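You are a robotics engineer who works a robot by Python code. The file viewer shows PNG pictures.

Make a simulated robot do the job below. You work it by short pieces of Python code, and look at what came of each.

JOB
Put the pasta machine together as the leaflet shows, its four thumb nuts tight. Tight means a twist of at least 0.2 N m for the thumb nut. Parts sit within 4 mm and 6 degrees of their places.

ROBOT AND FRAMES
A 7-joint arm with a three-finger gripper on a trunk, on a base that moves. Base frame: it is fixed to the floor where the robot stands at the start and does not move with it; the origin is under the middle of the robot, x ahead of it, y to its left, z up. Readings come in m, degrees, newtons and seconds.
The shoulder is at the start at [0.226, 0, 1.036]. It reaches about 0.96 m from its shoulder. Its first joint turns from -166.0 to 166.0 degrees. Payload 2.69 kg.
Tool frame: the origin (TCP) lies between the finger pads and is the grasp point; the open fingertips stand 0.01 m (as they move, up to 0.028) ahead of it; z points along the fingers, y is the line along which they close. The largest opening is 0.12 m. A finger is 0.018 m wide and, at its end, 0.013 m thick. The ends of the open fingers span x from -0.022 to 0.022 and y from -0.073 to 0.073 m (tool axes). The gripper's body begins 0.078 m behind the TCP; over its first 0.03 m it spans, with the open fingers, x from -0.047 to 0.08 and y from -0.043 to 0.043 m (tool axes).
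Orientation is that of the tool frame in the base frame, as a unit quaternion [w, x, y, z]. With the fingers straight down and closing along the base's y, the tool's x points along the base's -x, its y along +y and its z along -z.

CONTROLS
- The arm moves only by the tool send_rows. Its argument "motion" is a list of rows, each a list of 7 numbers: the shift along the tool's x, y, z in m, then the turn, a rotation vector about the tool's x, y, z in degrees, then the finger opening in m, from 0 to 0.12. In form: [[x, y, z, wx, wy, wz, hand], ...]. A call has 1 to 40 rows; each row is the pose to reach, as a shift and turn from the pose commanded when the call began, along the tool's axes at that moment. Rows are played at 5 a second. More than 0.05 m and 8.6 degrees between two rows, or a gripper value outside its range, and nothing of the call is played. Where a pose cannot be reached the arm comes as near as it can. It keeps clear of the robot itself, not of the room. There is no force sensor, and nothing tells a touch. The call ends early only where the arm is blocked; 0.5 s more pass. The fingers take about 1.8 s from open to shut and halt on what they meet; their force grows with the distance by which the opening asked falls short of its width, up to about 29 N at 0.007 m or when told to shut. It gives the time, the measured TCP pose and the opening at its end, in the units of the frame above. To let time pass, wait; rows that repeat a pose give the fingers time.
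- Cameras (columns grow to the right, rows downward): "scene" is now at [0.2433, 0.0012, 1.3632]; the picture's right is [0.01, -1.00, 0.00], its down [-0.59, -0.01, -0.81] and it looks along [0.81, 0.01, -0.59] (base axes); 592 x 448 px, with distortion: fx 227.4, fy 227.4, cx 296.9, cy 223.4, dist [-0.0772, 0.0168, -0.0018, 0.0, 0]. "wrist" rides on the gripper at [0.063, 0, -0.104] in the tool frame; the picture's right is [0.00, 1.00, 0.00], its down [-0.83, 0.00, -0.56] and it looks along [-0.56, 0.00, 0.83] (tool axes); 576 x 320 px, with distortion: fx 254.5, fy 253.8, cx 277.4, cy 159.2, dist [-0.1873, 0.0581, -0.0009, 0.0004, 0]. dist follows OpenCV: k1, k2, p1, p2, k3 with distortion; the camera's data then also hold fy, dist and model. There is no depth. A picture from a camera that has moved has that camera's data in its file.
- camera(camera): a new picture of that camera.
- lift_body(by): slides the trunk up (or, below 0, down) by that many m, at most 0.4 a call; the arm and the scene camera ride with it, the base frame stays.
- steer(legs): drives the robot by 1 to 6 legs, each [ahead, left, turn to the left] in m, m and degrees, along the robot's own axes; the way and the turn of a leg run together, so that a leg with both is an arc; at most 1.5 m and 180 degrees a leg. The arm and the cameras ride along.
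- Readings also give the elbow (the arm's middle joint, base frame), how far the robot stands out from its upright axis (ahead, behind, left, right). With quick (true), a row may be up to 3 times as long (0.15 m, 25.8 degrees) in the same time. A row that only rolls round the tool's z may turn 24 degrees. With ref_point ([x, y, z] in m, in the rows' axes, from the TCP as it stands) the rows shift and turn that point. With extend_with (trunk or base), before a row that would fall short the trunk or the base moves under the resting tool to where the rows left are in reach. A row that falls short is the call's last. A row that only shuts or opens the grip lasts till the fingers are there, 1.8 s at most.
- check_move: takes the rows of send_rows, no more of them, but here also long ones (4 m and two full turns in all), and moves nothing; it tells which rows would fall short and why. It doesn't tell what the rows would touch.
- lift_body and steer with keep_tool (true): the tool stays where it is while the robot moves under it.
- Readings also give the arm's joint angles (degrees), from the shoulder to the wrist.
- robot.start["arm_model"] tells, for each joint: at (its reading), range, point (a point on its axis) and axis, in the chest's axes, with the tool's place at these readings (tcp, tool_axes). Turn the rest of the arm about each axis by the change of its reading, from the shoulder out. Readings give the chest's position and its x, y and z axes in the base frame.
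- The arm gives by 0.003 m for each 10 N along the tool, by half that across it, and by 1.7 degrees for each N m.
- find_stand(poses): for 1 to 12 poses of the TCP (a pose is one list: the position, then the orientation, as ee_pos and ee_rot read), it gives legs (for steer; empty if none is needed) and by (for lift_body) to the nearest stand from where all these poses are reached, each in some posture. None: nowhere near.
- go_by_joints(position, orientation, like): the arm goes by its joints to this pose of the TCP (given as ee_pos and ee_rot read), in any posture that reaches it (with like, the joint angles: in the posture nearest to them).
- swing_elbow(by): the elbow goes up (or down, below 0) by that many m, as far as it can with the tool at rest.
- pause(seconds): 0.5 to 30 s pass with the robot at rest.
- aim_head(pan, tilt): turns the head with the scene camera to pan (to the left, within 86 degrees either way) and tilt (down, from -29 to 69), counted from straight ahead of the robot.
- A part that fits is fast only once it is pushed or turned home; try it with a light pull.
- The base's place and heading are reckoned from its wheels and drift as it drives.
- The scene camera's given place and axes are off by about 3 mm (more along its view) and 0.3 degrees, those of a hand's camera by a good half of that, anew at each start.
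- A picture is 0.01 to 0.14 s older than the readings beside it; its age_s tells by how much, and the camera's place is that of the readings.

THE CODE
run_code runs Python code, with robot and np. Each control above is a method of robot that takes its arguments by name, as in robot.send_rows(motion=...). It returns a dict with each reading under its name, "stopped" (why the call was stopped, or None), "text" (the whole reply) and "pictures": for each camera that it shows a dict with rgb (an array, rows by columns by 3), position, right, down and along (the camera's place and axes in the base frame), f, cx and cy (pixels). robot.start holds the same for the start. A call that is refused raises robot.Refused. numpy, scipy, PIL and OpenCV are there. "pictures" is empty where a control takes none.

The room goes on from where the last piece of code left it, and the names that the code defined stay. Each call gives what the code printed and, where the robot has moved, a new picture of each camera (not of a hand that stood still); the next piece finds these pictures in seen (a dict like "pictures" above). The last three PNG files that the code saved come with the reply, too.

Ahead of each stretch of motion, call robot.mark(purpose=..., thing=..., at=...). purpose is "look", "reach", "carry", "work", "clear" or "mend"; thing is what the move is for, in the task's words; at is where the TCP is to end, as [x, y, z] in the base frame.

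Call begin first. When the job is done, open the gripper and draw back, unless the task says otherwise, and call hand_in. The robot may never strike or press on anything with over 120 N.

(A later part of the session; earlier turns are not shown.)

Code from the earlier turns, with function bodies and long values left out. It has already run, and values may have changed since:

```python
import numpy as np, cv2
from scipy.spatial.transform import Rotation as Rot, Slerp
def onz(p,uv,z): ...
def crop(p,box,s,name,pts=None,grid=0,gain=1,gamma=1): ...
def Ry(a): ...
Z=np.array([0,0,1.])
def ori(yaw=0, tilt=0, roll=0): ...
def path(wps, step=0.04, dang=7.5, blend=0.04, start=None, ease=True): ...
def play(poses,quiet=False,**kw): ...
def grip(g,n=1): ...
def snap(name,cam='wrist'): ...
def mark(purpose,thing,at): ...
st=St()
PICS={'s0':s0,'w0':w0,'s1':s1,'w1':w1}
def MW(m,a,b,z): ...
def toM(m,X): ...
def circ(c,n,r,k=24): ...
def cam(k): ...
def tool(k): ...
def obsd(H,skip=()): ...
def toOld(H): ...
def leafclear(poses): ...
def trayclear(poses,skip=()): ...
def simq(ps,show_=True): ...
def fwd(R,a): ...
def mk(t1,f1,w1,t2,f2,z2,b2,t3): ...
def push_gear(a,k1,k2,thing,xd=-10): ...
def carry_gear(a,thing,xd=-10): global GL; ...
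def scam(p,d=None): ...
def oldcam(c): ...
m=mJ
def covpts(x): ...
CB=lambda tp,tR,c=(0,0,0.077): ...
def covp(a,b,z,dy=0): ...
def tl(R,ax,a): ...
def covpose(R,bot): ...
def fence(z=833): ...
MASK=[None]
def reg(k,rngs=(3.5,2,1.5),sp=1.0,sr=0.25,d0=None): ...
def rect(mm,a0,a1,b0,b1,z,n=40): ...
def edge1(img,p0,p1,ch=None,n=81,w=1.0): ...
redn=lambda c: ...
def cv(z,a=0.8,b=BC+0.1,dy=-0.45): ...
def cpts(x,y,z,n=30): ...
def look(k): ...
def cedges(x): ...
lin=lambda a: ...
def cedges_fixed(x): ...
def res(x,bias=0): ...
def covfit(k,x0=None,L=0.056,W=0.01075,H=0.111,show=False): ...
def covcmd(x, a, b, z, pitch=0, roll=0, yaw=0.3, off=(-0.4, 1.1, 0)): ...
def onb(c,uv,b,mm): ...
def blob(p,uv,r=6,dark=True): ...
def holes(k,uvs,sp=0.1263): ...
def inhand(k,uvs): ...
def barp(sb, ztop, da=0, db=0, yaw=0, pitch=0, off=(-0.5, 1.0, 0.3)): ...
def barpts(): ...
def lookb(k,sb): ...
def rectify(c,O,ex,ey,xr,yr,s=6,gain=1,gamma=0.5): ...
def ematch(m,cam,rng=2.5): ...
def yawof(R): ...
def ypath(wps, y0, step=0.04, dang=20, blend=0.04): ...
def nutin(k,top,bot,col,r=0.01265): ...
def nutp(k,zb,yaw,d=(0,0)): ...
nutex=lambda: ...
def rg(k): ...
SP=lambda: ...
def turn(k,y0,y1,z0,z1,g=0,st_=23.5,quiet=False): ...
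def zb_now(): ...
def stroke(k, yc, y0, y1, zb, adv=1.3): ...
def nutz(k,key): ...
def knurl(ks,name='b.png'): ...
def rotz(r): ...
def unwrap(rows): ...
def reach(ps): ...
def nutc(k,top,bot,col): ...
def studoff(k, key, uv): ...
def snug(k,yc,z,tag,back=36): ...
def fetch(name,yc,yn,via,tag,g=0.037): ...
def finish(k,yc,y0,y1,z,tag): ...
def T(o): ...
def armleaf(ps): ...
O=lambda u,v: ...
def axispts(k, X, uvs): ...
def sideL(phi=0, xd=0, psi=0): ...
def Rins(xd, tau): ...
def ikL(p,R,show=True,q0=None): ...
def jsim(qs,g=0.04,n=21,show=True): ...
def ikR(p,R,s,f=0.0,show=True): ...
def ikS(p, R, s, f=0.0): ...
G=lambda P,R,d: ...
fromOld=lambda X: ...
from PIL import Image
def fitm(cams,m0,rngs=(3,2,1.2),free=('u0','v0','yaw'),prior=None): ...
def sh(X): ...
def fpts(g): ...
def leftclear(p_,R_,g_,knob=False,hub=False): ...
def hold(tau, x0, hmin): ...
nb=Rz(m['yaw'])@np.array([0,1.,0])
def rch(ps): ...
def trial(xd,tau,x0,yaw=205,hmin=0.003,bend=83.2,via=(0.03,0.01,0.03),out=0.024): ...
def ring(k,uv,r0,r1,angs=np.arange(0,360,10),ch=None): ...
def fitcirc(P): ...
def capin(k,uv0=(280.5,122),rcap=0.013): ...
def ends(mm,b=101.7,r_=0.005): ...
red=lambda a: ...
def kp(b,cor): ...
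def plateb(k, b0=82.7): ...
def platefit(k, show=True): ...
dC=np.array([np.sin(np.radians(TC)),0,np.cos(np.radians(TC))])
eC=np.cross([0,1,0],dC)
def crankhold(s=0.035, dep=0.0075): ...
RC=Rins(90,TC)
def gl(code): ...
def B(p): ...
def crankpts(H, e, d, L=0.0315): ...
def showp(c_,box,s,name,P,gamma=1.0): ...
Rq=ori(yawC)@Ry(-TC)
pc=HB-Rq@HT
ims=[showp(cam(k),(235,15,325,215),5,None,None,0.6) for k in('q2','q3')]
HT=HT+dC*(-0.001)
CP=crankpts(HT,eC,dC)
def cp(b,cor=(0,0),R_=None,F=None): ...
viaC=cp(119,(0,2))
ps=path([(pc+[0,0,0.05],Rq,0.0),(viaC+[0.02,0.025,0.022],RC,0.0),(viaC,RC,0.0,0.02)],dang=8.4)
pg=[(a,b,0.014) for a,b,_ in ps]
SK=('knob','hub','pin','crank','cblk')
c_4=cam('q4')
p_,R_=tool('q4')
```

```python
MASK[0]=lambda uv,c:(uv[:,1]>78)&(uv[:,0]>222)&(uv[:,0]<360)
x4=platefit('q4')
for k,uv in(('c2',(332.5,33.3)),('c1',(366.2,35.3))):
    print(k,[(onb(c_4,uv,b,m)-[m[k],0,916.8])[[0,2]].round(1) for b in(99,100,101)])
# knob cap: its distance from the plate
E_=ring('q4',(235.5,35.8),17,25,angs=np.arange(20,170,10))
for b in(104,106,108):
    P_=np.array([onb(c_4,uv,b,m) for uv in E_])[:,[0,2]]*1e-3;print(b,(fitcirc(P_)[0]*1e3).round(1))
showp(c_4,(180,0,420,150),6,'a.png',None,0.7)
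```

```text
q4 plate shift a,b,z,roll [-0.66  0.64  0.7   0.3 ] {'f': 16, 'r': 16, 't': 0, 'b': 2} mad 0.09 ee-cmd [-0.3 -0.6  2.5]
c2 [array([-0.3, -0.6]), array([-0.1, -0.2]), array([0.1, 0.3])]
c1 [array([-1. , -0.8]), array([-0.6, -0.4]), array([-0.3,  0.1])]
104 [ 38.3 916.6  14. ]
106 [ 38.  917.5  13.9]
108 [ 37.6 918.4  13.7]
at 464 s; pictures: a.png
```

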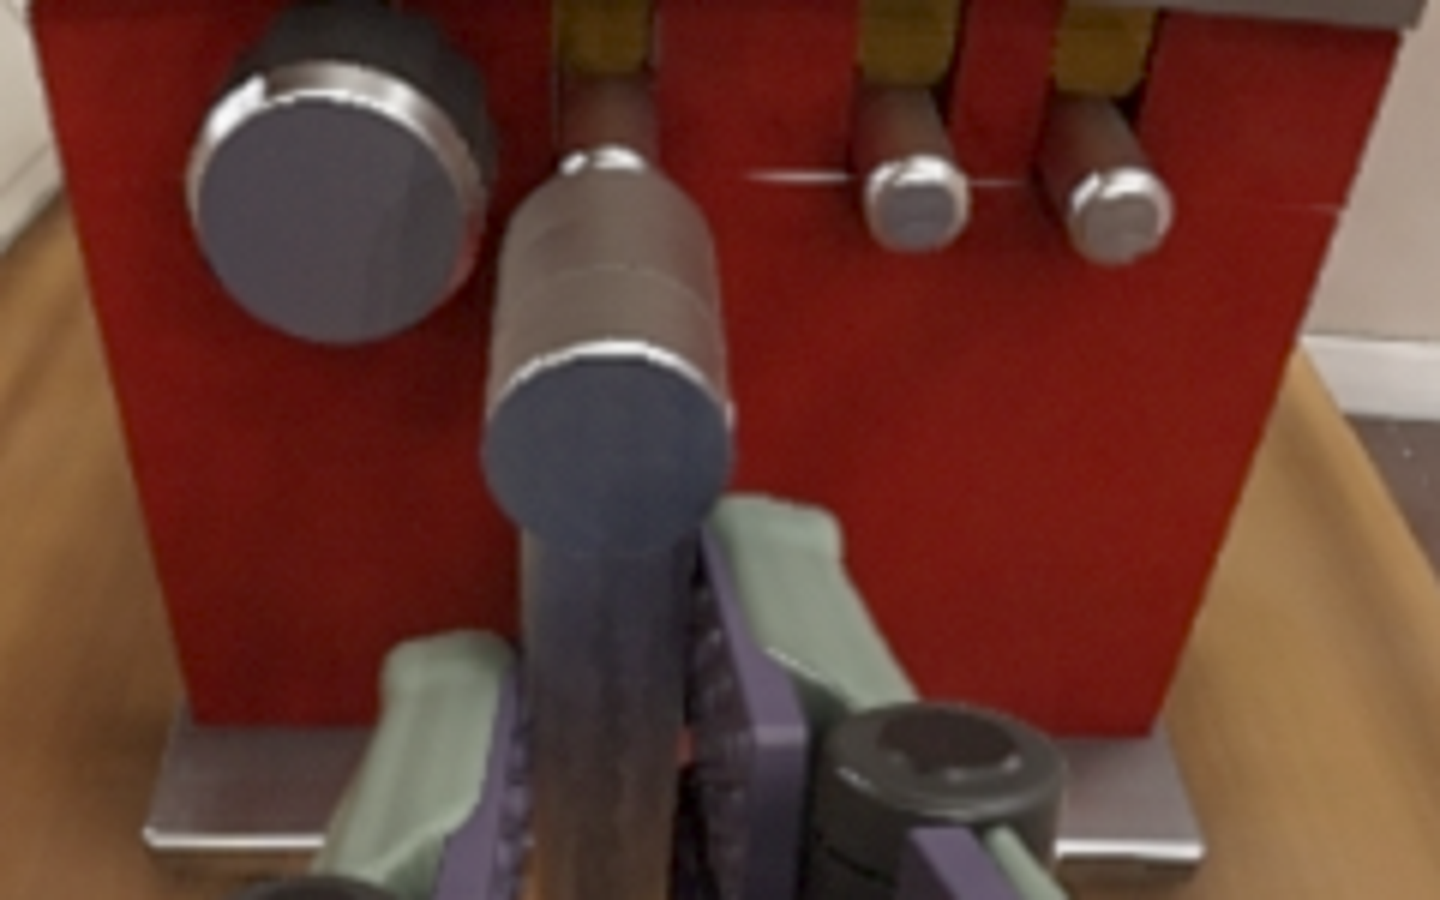

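```python
corC=np.array([-0.4,0.3])
play([(cp(113,corC+[0,0.7]),RC,0.),(cp(107,corC),RC,0.),(cp(104.5,corC),RC,0.)]);snap('q5')
x5=platefit('q5');c_5=cam('q5');p_,R_=tool('q5')
showp(c_5,(180,0,420,150),6,'a.png',np.vstack([p_+CP@R_.T,ends(m,100)]),0.7)
```

```text
t 465.1 stop None p [ 0.6884 -0.7776  0.892 ] err mm [0.  0.3 2.1] rot [0.07 0.11 0.45] g 0.0139 q [101.7, 108.6, -110.7, 130.1, -150.3, 101.8, 124.3] trunk 0.007
q5 plate shift a,b,z,roll [-1.22  0.52  1.03  0.31] {'f': 16, 'r': 16, 't': 0, 'b': 2} mad 0.08 ee-cmd [0.  0.3 2.1]
at 465 s; pictures: scene, wrist, a.png
```

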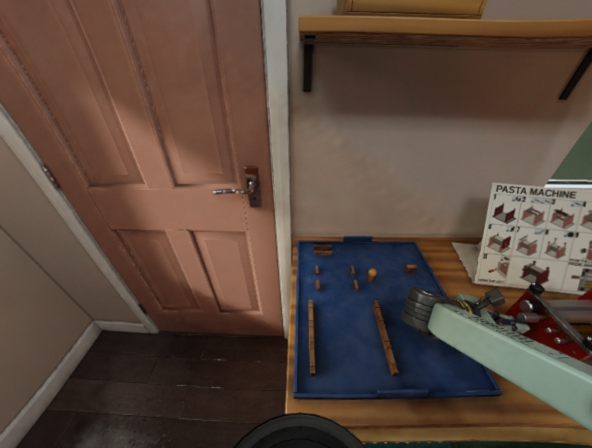

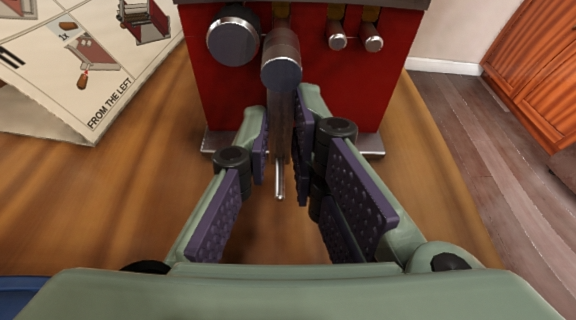

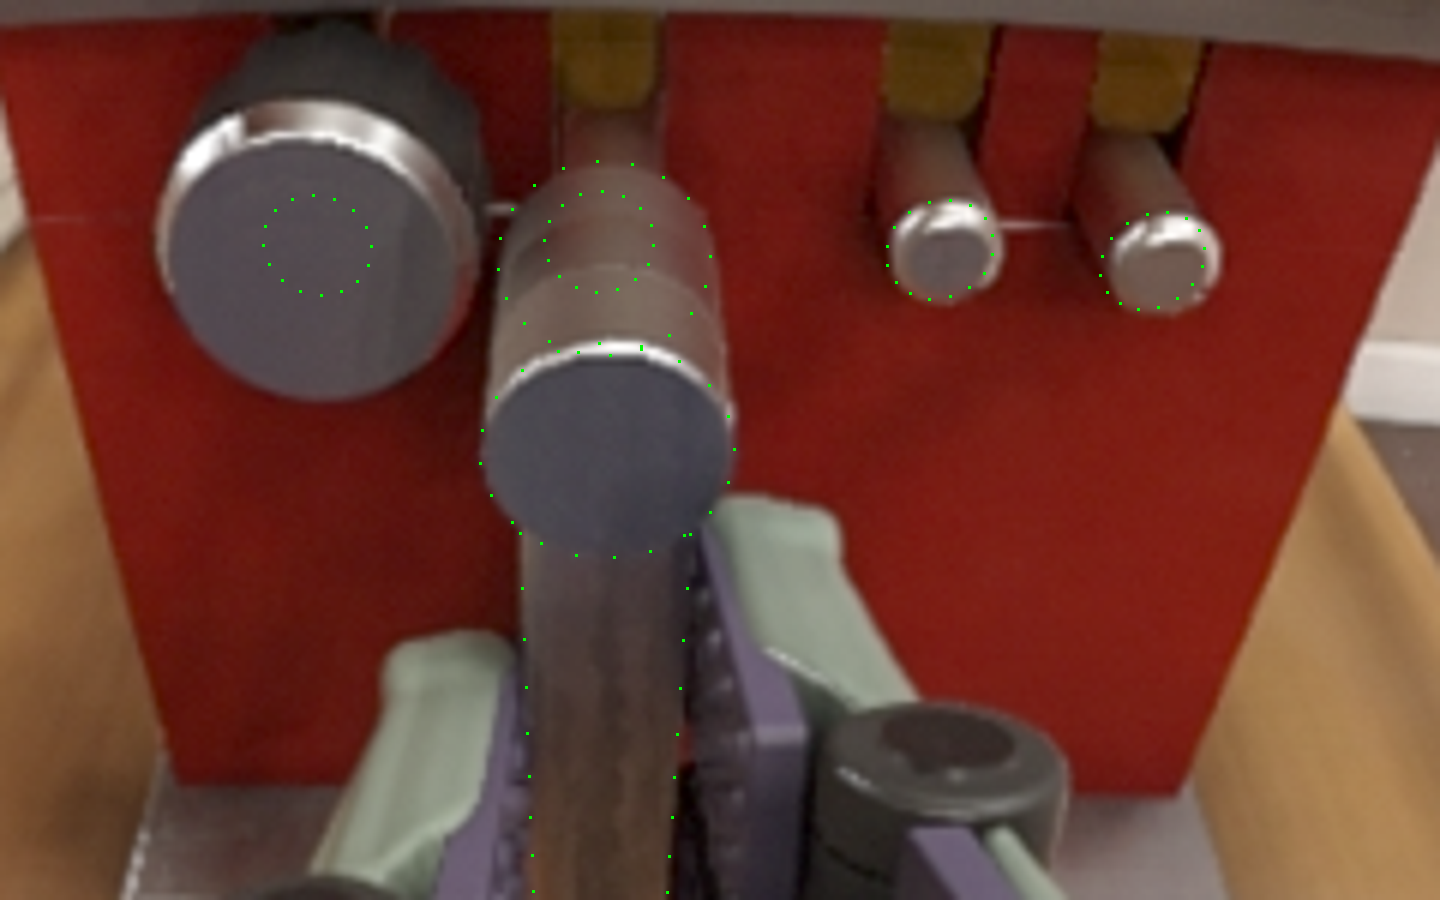

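```python
corC=np.array([-0.9,0.5])
mark('work','crank',cp(83.2,corC))
play([(cp(b,corC),RC,0.) for b in(103,101,99,96.5,94)]);snap('q6')
x6=platefit('q6');c_6=cam('q6');p_,R_=tool('q6')
showp(c_6,(180,0,420,215),5,'a.png',np.vstack([p_+CP@R_.T,ends(m,100)]),0.7)
```

```text
t 466.4 stop None p [ 0.688  -0.7891  0.8922] err mm [ 0.1 -0.7  2.1] rot [0.07 0.11 0.45] g 0.0139 q [102.4, 108.7, -110.8, 128.9, -150.8, 100.1, 123.5] trunk 0.007
q6 plate shift a,b,z,roll [-1.35  0.81 -0.76  0.33] {'f': 16, 'r': 16, 't': 6, 'b': 2} mad 0.10 ee-cmd [ 0.1 -0.7  2.1]
at 466 s; pictures: scene, wrist, a.png
```

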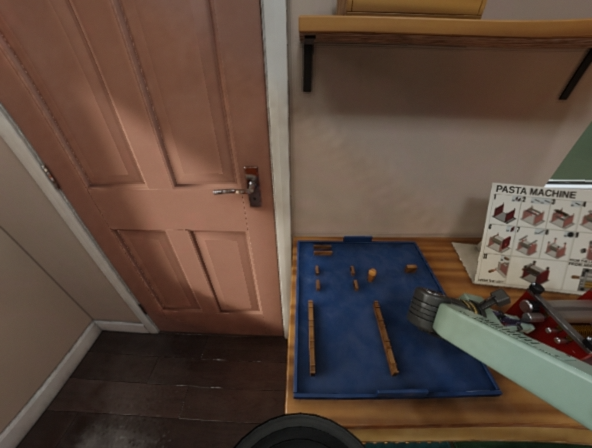

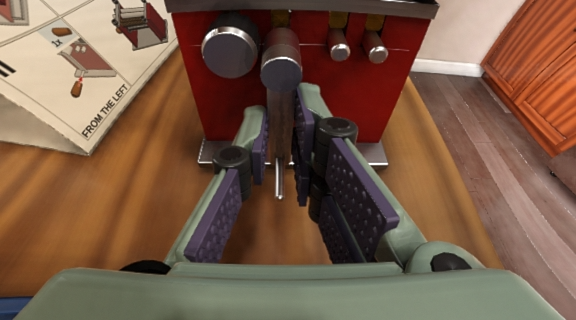

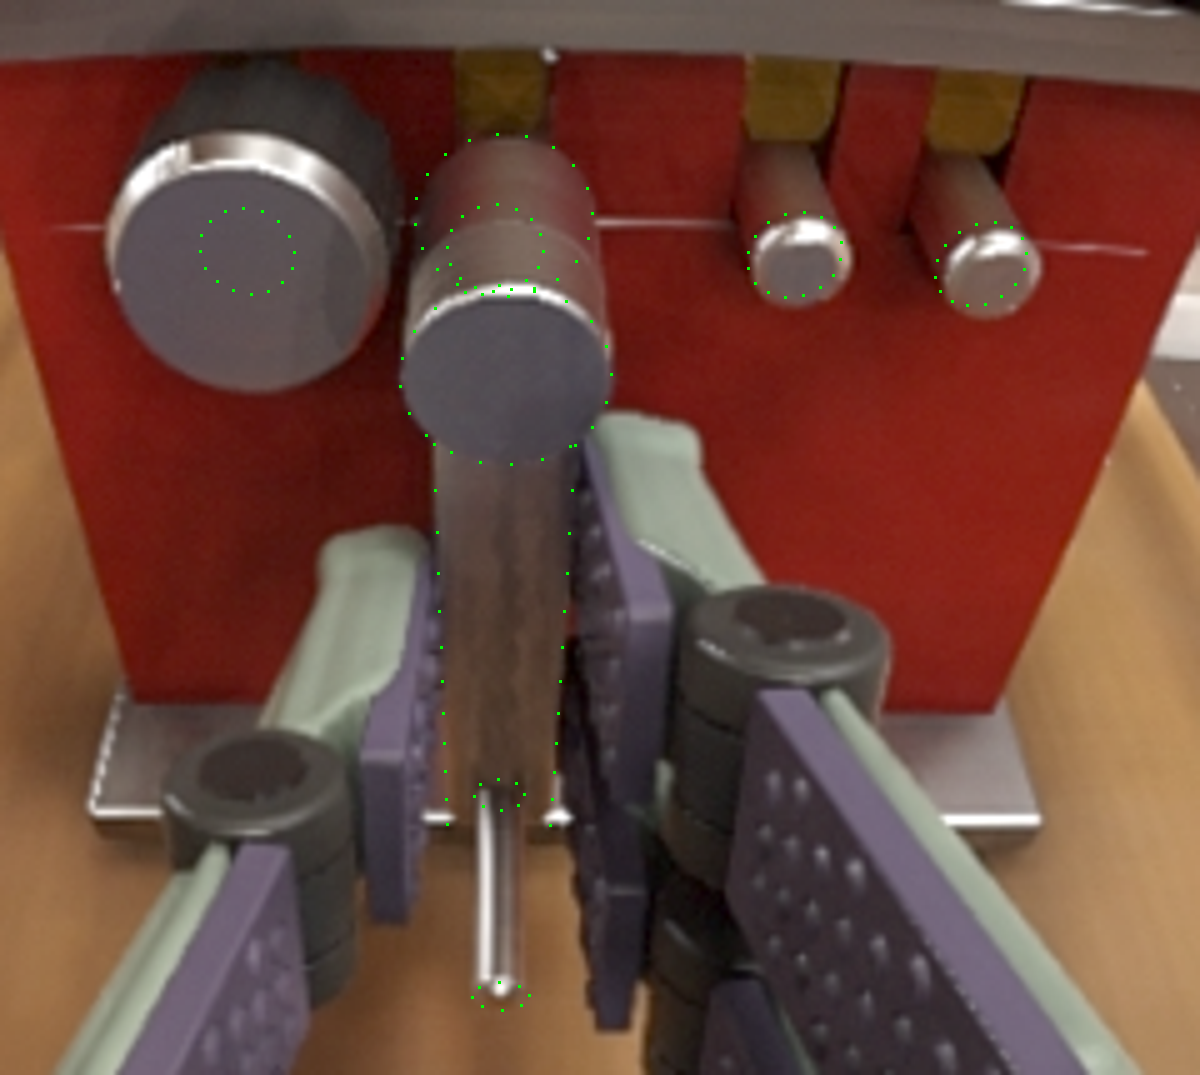

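```python
corC=np.array([-1.1,0.3])
play([(cp(b,corC),RC,0.) for b in(91,88,85,83,81.5)]);snap('q7')
x7=platefit('q7');c_7=cam('q7');p_,R_=tool('q7')
showp(c_7,(180,0,420,215),5,'a.png',np.vstack([p_+CP@R_.T,ends(m,100)]),0.7)
```

```text
t 467.7 stop None p [ 0.6891 -0.7983  0.8922] err mm [1.5 2.6 2.3] rot [-0.1   0.08  0.52] g 0.0139 q [102.8, 108.7, -111.1, 127.7, -151.4, 98.6, 123.0] trunk 0.007
q7 plate shift a,b,z,roll [-1.4  -2.4  -1.06  0.27] {'f': 16, 'r': 15, 't': 11, 'b': 3} mad 0.10 ee-cmd [1.5 2.6 2.3]
at 468 s; pictures: scene, wrist, a.png
```

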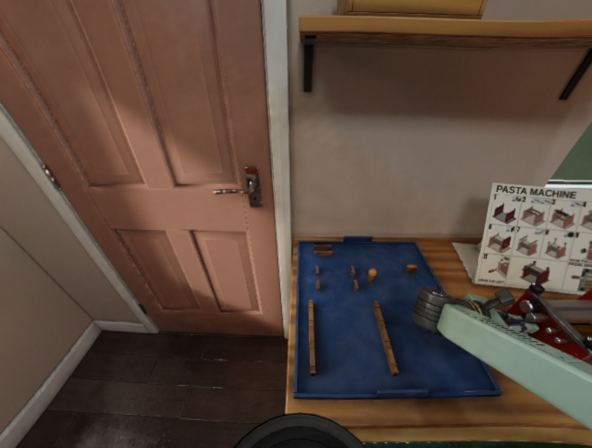

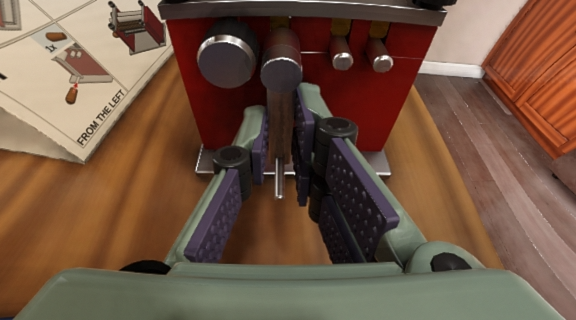

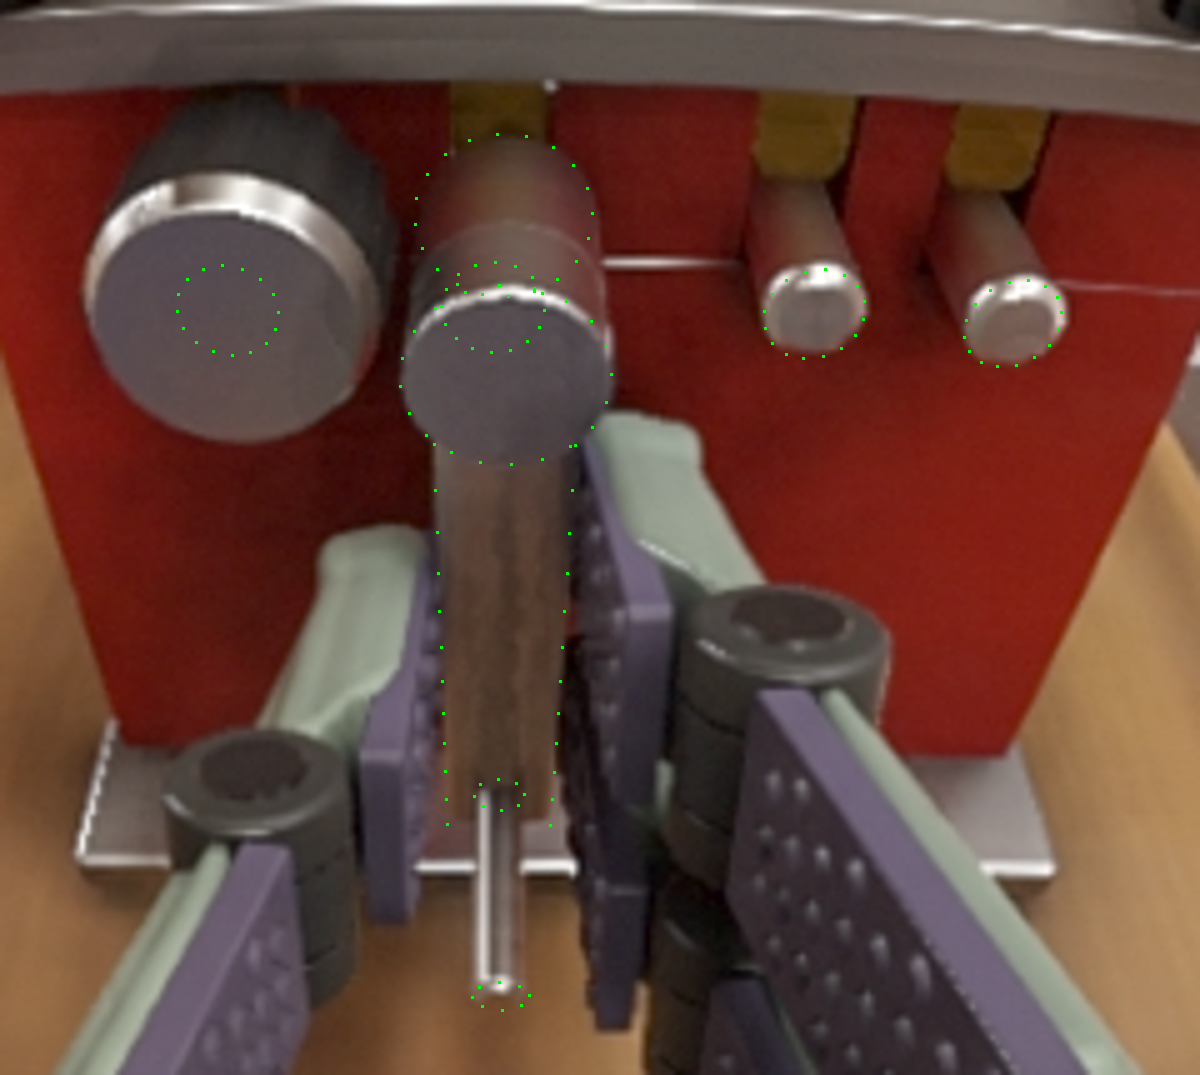

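```python
HD=HD0=sh([0.8865,-0.1304,0.869])+[0.003,0.001,-0.002]
def hplan(th,yaw=90,hc=0.033,zc=0.018):
    d=np.array([np.sin(np.radians(th)),0,np.cos(np.radians(th))]);F=np.array([0,0.001,zc])+d*hc   # foot centre in the tool frame
    Rh=ori(yaw)@Ry(-th);RH=Rins(90,th);ph=HD-[0,0,0.046]-Rh@F
    return d,F,Rh,RH,ph
p0=cp(83.6,corC);p1=p0-RC[:,2]*0.035+[0,0,0.012]
for th in(25,30,35,40):
  for yaw in(90,120):
    d,F,Rh,RH,ph=hplan(th,yaw);hp=lambda b:MW(m,m['c3'],b,855)-RH@F
    P1=path([(p1,RC,0.026),(ph+[0,0,0.05],Rh,0.036),(ph,Rh,0.036)],start=(p0,RC,0.024),dang=12,step=0.05,ease=False)
    P2=path([(ph+[0,0,0.05],Rh,0.02),(hp(160)+[0,0,0.01],RH,0.02),(hp(146),RH,0.02),(hp(112),RH,0.02)],start=(ph,Rh,0.02),dang=12,step=0.05,ease=False)
    print(th,yaw,len(P1+P2),rch(P1+P2));simq(P1+P2)
    print('  low',(hp(112)+fpts(0.021)@RH.T)[:,2].min().round(3),(ph+fpts(0.021)@Rh.T)[:,2].min().round(3));trayclear([(hp(b),RH,0.021) for b in(160,112)],SK)
ims=[showp(cam(k),bx,7,None,np.vstack([circ(HD,Z,0.006,10),circ(HD-[0,0,0.0115],Z,0.0107,14),circ(HD-[0,0,0.046],Z,0.0075,12)]),0.6) for k,bx in(('q1',(105,95,175,165)),('q2',(80,138,150,208)),('w9',(120,0,190,70)))]
Image.fromarray(np.hstack([np.array(i) for i in ims])).save('a.png')
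```

```text
25 90 20 every row is in reach
q min [  78.   84. -111.   88. -145.   98.  105.] max [102. 110. -73. 135. -68. 105. 129.] end [ 101.  108. -111.  129. -145.   98.  126.] elbow [ 0.38 -0.66  1.13] low 1.0
  low 0.83 0.834
tray clearance 3.6 mm rimR
25 120 21 every row is in reach
q min [  70.   91. -113.   78. -146.   95.   74.] max [102. 111. -80. 135. -63. 109. 132.] end [ 100.  111. -113.  129. -143.   96.  128.] elbow [ 0.39 -0.65  1.15] low 1.04
  low 0.83 0.834
tray clearance 3.6 mm rimR
30 90 21 every row is in reach
q min [  78.   83. -107.   86. -145.   95.  103.] max [104. 110. -72. 134. -65. 104. 125.] end [ 104.  107. -107.  129. -140.   95.  121.] elbow [ 0.37 -0.66  1.12] low 0.99
  low 0.83 0.833
tray clearance 3.0 mm rimR
30 120 21 every row is in reach
q min [  69.   90. -109.   74. -145.   93.   72.] max [103. 111. -80. 134. -61. 111. 128.] end [ 103.  111. -109.  129. -138.   93.  124.] elbow [ 0.38 -0.65  1.14] low 1.03
  low 0.83 0.833
tray clearance 3.0 mm rimR
35 90 21 every row is in reach
q min [  78.   81. -106.   83. -145.   93.  101.] max [106. 110. -72. 133. -62. 103. 123.] end [ 106.  106. -103.  127. -136.   93.  117.] elbow [ 0.36 -0.66  1.12] low 0.98
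  low 0.83 0.832
tray clearance 3.6 mm rimR
35 120 21 every row is in reach
q min [  67.   89. -106.   70. -145.   90.   71.] max [105. 111. -81. 133. -58. 113. 124.] end [ 105.  110. -105.  127. -133.   90.  120.] elbow [ 0.36 -0.65  1.14] low 1.02
  low 0.83 0.832
tray clearance 3.6 mm rimR
40 90 22 every row is in reach
q min [  78.   80. -106.   80. -146.   92.   99.] max [108. 110. -72. 132. -59. 104. 123.] end [ 108.  104.  -99.  126. -131.   92.  112.] elbow [ 0.35 -0.65  1.11] low 0.97
  low 0.83 0.831
tray clearance 4.2 mm rimR
40 120 22 every row is in reach
q min [  66.   89. -106.   65. -145.   86.   68.] max [106. 113. -81. 132. -54. 115. 123.] end [ 106.  112. -104.  126. -127.   86.  117.] elbow [ 0.36 -0.64  1.15] low 1.02
  low 0.83 0.831
tray clearance 4.2 mm rimR
at 468 s; pictures: scene, wrist, a.png
```

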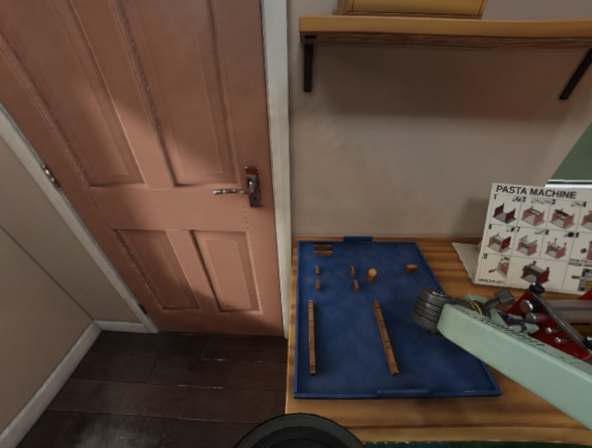

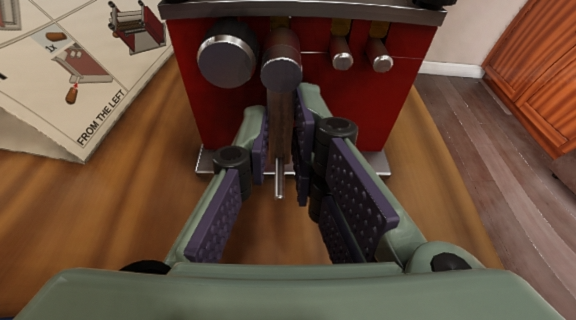

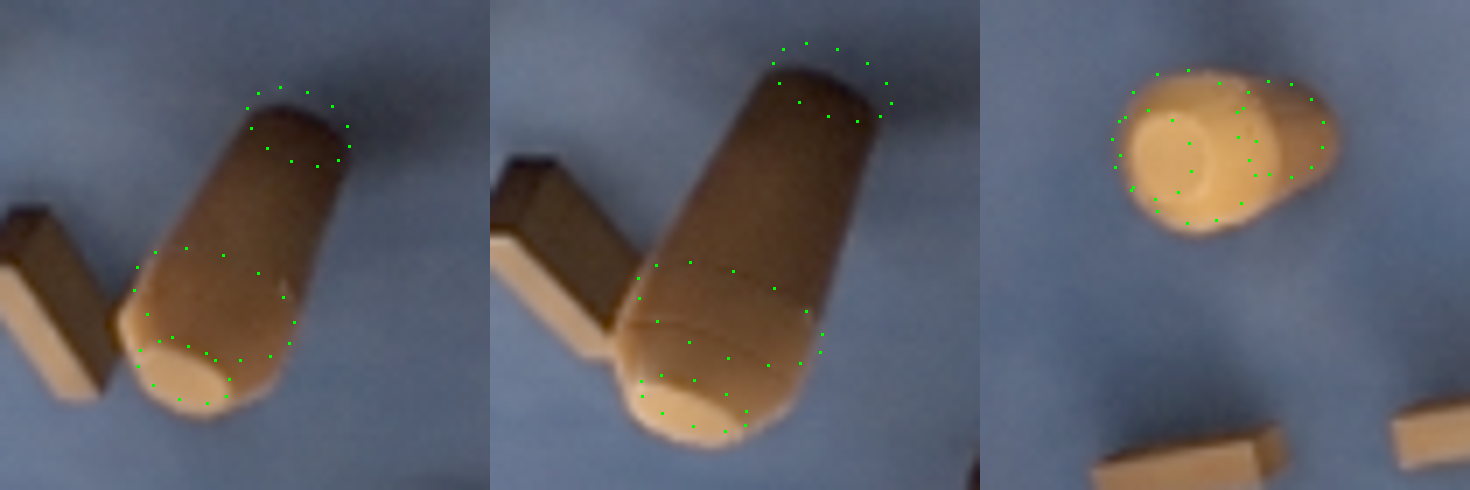

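```python
play([(cp(80.3,corC),RC,0.),(cp(80.3,corC),RC,0.)]);snap('q8');x8=platefit('q8')
mark('clear','crank',p1)
p0=cp(83.8,corC);play([(p0,RC,0.),(p0,RC,0.024)]);snap('q9');x9=platefit('q9');p_,R_=tool('q9')
ims=[showp(cam(k),(220,10,350,215),5,None,None,0.7) for k in('q8','q9')]
Image.fromarray(np.hstack([np.array(i) for i in ims])).save('a.png')
```

```text
t 468.1 stop None p [ 0.6892 -0.7999  0.8923] err mm [1.5 2.3 2.4] rot [0.02 0.08 0.4 ] g 0.0139 q [102.9, 108.7, -111.1, 127.5, -151.4, 98.4, 122.8] trunk 0.007
q8 plate shift a,b,z,roll [-1.69 -2.33 -0.72  0.36] {'f': 16, 'r': 15, 't': 11, 'b': 3} mad 0.09 ee-cmd [1.5 2.3 2.4]
t 469.1 stop None p [ 0.6878 -0.7991  0.8925] err mm [ 0.2 -0.4  2.6] rot [0.01 0.04 0.62] g 0.0244 q [103.0, 108.7, -111.0, 127.7, -151.5, 98.5, 122.8] trunk 0.007
q9 plate shift a,b,z,roll [-0.92  0.98 -0.76  0.28] {'f': 16, 'r': 15, 't': 11, 'b': 1} mad 0.11 ee-cmd [ 0.2 -0.4  2.6]
at 469 s; pictures: scene, wrist, a.png
```

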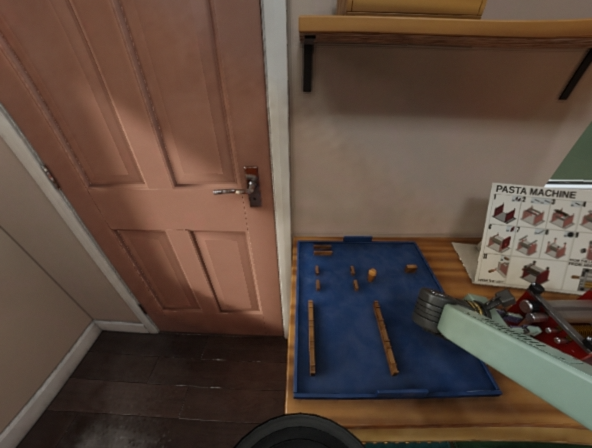

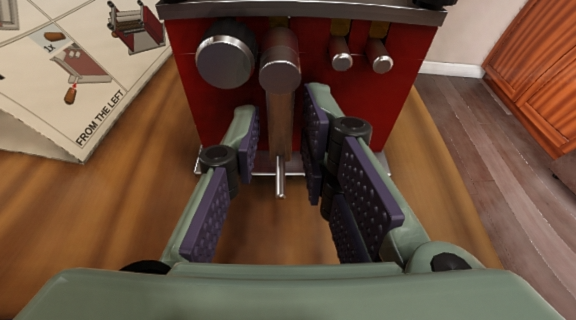

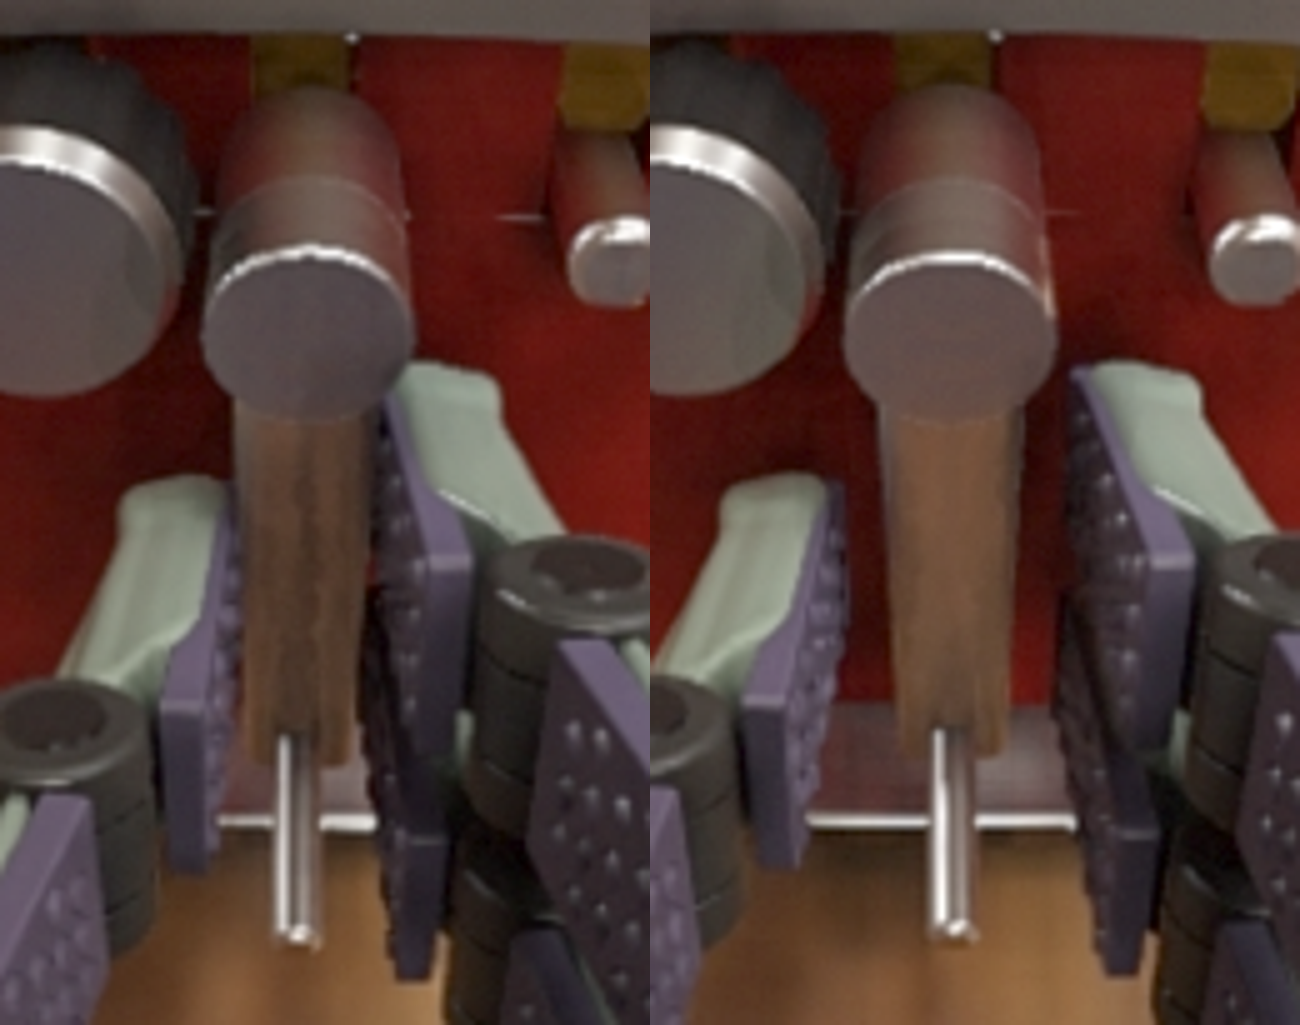

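```python
TH=28;dH,FH,Rh,RH,_=hplan(TH,90,hc=0.034,zc=0.0215)
X,e=T([('q1',(105+183/7-0.5,95+378/7-0.5)),('q2',(80+(688-490)/7-0.5,138+413/7-0.5)),('w9',(120+(1170-980)/7-0.5,158/7-0.5))]);print(X,e,HD)
HD=np.array([X[0],X[1],0.8685]);ph=HD-[0,0,0.046]-Rh@FH;hovH=ph+[0,0,0.035]-Rh[:,2]*0.005
p1=st.p-RC[:,2]*0.03+[0,0,0.012]
ps=path([(p1,RC,0.026,0.02),((p1+hovH)/2+[0,0,0.035],Rot.from_matrix(RC).as_matrix()@Rot.from_rotvec(Rot.from_matrix(RC.T@Rh).as_rotvec()*0.55).as_matrix(),0.032),(hovH,Rh,0.038)],blend=0.025,dang=8.4)
print(len(ps),[leftclear(*x,True) for x in ps[:6]])
print(np.array([toM(m,a) for a,b,_ in ps]).round().tolist())
leafclear(ps);armleaf(ps)
if reach(ps) and trayclear(ps,SK)>8:
    mark('reach','handle',ph);play(ps);snap('h1');snap('sh1','scene')
    HP=lambda H,d:np.vstack([circ(H,d,0.006,10),circ(H+d*0.007,d,0.0107,16),circ(H+d*0.016,d,0.0107,16),circ(H+d*0.046,d,0.0075,12)])
    showp(cam('h1'),(220,30,340,170),7,'a.png',HP(HD,-Z),0.7)
    crop(PICS['sh1'],(472,260,592,400),7,'b.png',gamma=0.7)
```

```text
[ 0.8751 -0.5217  0.8667] [0.5 1.  0.6] [ 0.877  -0.5229  0.867 ]
15 [(7.3, 'c2'), (19.8, 'knob'), (35.5, 'knob'), (49.1, 'knob'), (66.8, 'knob'), (85.2, 'knob')]
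[[11.0, 143.0, 897.0], [13.0, 159.0, 908.0], [23.0, 176.0, 916.0], [37.0, 194.0, 921.0], [51.0, 211.0, 927.0], [65.0, 229.0, 932.0], [79.0, 247.0, 938.0], [93.0, 264.0, 943.0], [107.0, 282.0, 945.0], [124.0, 304.0, 941.0], [141.0, 325.0, 935.0], [158.0, 347.0, 929.0], [175.0, 368.0, 923.0], [192.0, 390.0, 917.0], [199.0, 398.0, 915.0]]
leaflet clearance 152 mm
arm axis to leaflet 258 mm
15 every row is in reach
tray clearance 15.2 mm handleb
t 472.6 stop None p [ 0.8743 -0.5332  0.9182] err mm [-1.8  0.9  3.3] rot [0.27 0.26 0.44] g 0.0368 q [78.7, 90.7, -76.6, 86.3, -61.8, 98.6, 102.9] trunk 0.007
at 473 s; pictures: scene, wrist, a.png, b.png
```

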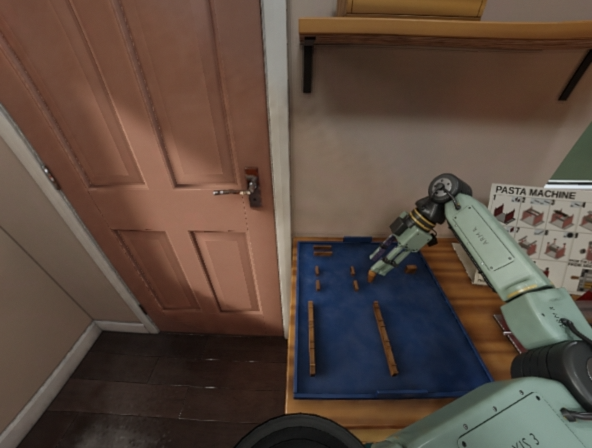

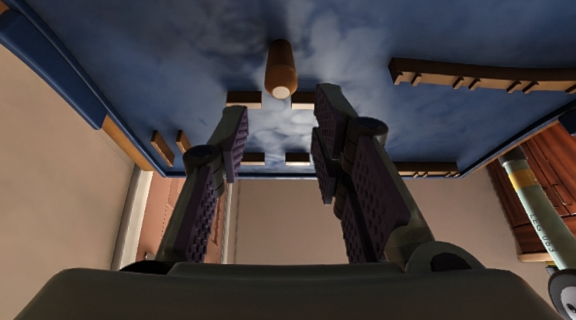

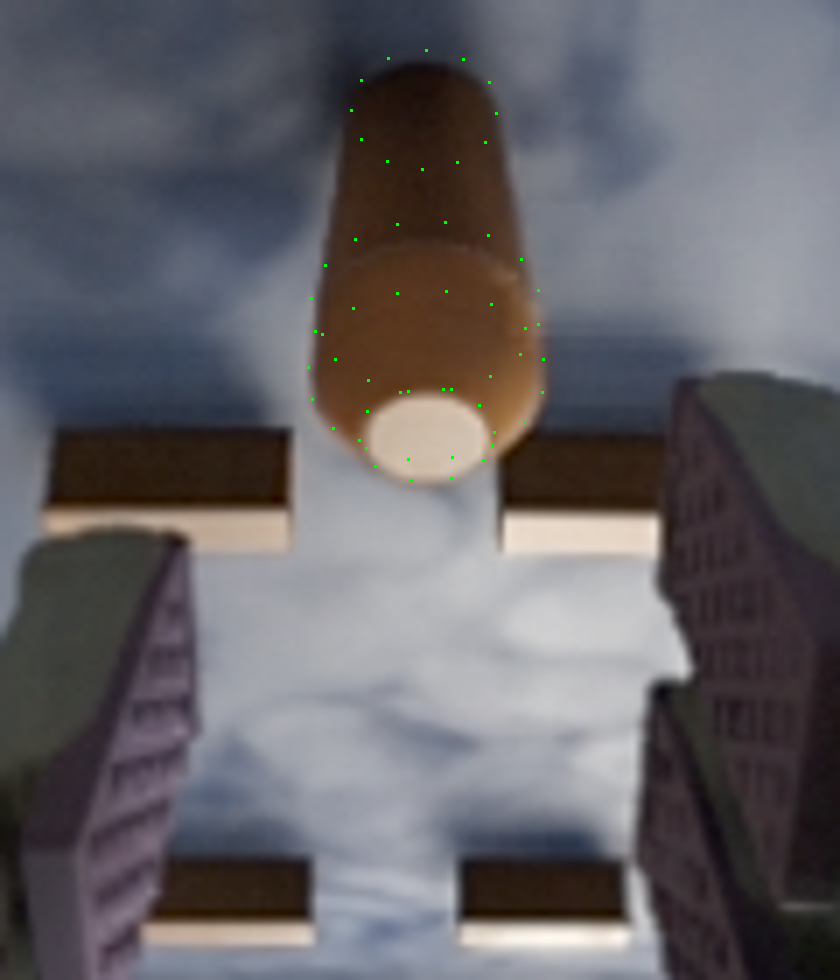

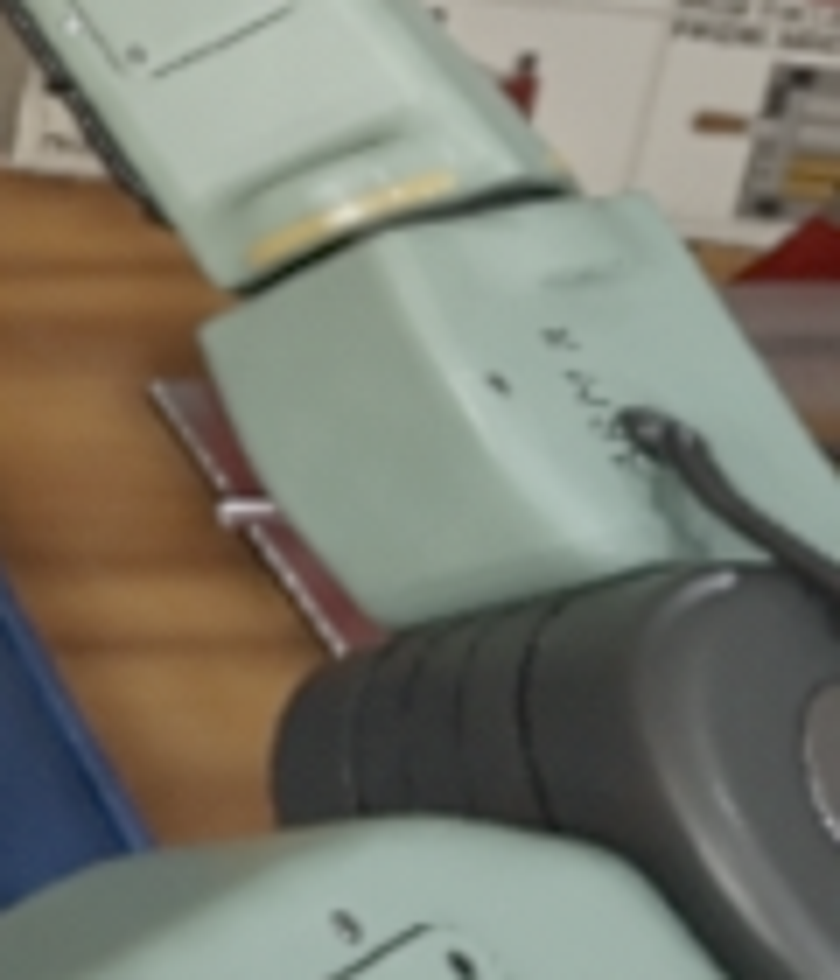

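```python
ch=cam('h1');print(T([('h1',(280.6,92.1)),('q1',(130.6,148.5)),('q2',(107.8,196.5)),('w9',(146.6,22.1))]))
print('top',onz(ch,(280.6,92.1),0.8675),'foot edge',onz(ch,(280.2,38.5),0.8235))
HD=onz(ch,(280.6,92.1),0.8675)
print(axispts('h1',HD,[(280.2,38.5)]),[np.linalg.norm(onz(ch,(269.3,44),0.825)-onz(ch,(290.2,44),0.825))/2])
ph=HD+[0,0,0.001]-[0,0,0.046]-Rh@FH
ps=path([(ph+[0,0,0.016],Rh,0.034),(ph,Rh,0.031,0.012)],blend=0.005)
if reach(ps) and trayclear(ps,SK+('handle','handleb'))>4:
    play(ps);snap('h2');grip(0.0);snap('h3')
    ims=[showp(cam(k),(235,45,330,165),7,None,HP(HD,-Z) if k=='h2' else None,0.6) for k in('h2','h3')]
    Image.fromarray(np.hstack([np.array(i) for i in ims])).save('a.png')
```

```text
(array([ 0.875 , -0.5214,  0.867 ]), array([1.7, 0.9, 0.5, 0.9]))
top [ 0.875  -0.5204  0.8675] foot edge [ 0.8751 -0.5284  0.8235]
[(np.float64(812.3), np.float64(0.0))] [np.float64(0.007374108187800811)]
3 every row is in reach
tray clearance 30.7 mm blk1
t 474.2 stop None p [ 0.8751 -0.5294  0.8784] err mm [-0.9  1.1  2.9] rot [0.33 0.17 0.42] g 0.0313 q [79.4, 87.7, -79.4, 88.2, -64.5, 95.6, 102.1] trunk 0.007
t 475.0 stop None p [ 0.8751 -0.5294  0.8784] err mm [-0.9  1.1  2.9] rot [0.33 0.17 0.42] g 0.02 q [79.4, 87.7, -79.4, 88.2, -64.5, 95.6, 102.1] trunk 0.007
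at 475 s; pictures: scene, wrist, a.png
```

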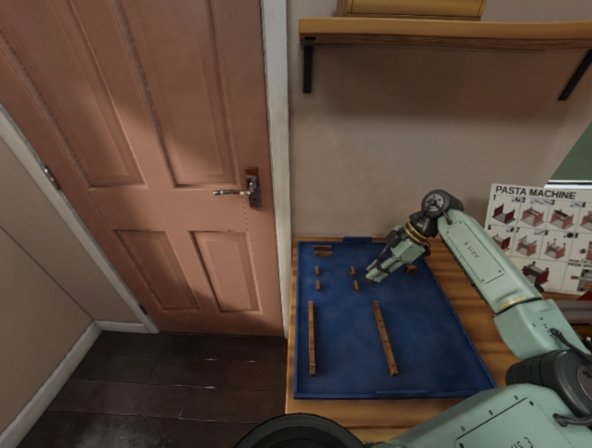

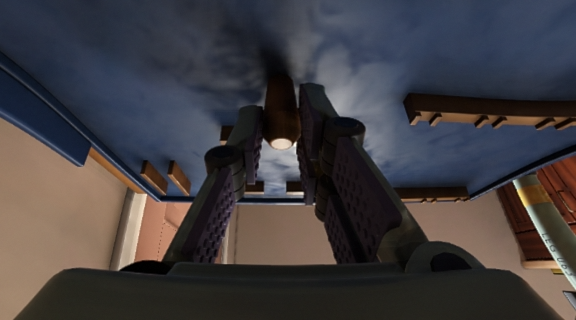

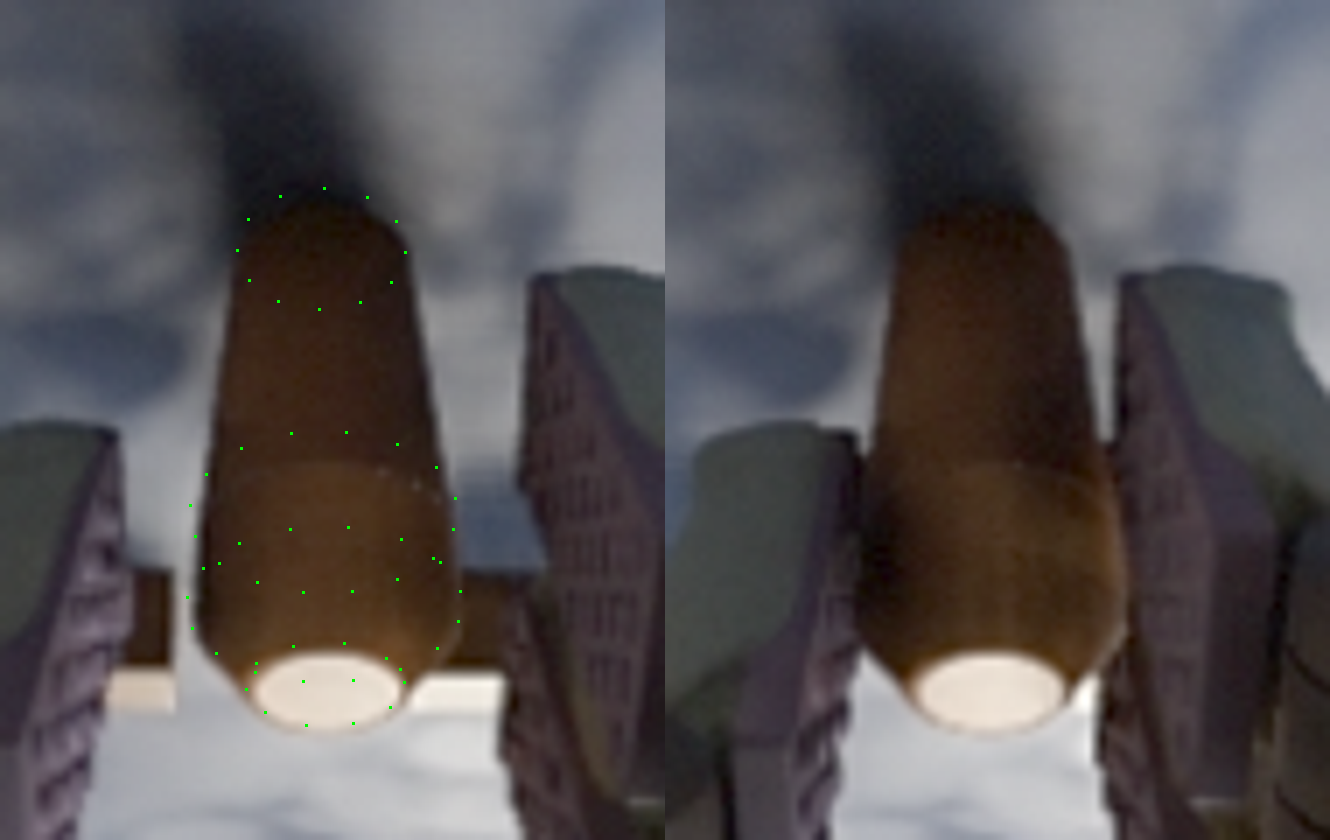

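```python
c_=cam('h3');p_,R_=tool('h3')
topH=(onz(c_,(280.9,143.4),0.8672)-p_)@R_;FH2=topH+dH*0.044;print(topH,FH2,FH)
HP=lambda H,d:np.vstack([circ(H,d,0.0058,10),circ(H+d*0.006,d,0.0104,16),circ(H+d*0.0135,d,0.0104,16),circ(H+d*0.044,d,0.0075,12)])
showp(c_,(235,45,330,165),7,'b.png',p_+HP(topH,dH)@R_.T,0.5)
def hp(b,cor=(0,0)): return MW(m,m['c3']+cor[0],b,855+cor[1])-RH@FH2
viaH=hp(155,(0,2))
ps=path([(ph+[0,0,0.05],Rh,0.0),(hp(172,(8,30)),RH,0.0),(viaH,RH,0.0,0.02)],dang=8.4)
pg=[(a,b,0.021) for a,b,_ in ps]
print(len(ps),[round(obsd(toOld(a+HP(topH,dH)@b.T),SK+('handle','handleb'))[0]*1e3) for a,b,_ in ps])
print(np.array([toM(m,a+b@FH2) for a,b,_ in ps]).round().tolist());leafclear(pg);armleaf(ps)
if reach(ps+path([(hp(112),RH,0.)],start=(viaH,RH,0.))) and trayclear(pg,SK+('handle','handleb'))>7:
    mark('carry','handle',hp(114));play(ps);snap('h4');snap('sh4','scene')
    c_=cam('h4');p_,R_=tool('h4')
    PINP=lambda a,z:np.vstack([circ(MW(m,a,b,z),nb,0.0031,8) for b in(114,142)])
    showp(c_,(220,0,340,165),6,'a.png',np.vstack([p_+HP(topH,dH)@R_.T,PINP(m['c3'],855)]),0.6)
```

```text
[-0.0063  0.001   0.0127] [0.0144 0.001  0.0516] [0.016  0.001  0.0515]
15 [36, 55, 62, 65, 74, 86, 73, 57, 41, 33, 36, 40, 34, 21, 19]
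[[198.0, 413.0, 846.0], [190.0, 402.0, 869.0], [175.0, 380.0, 868.0], [159.0, 356.0, 866.0], [143.0, 333.0, 865.0], [127.0, 310.0, 865.0], [111.0, 287.0, 866.0], [95.0, 265.0, 867.0], [79.0, 244.0, 870.0], [63.0, 223.0, 873.0], [47.0, 203.0, 877.0], [31.0, 185.0, 882.0], [19.0, 169.0, 879.0], [14.0, 159.0, 863.0], [12.0, 155.0, 857.0]]
leaflet clearance 159 mm
arm axis to leaflet 255 mm
17 every row is in reach
tray clearance 8.1 mm rimR
t 478.4 stop None p [ 0.6899 -0.7251  0.8702] err mm [ 0.4 -0.4  1.7] rot [ 0.43 -0.12  0.27] g 0.02 q [99.6, 110.8, -108.8, 134.6, -137.6, 100.4, 129.4] trunk 0.007
at 478 s; pictures: scene, wrist, b.png, a.png
```

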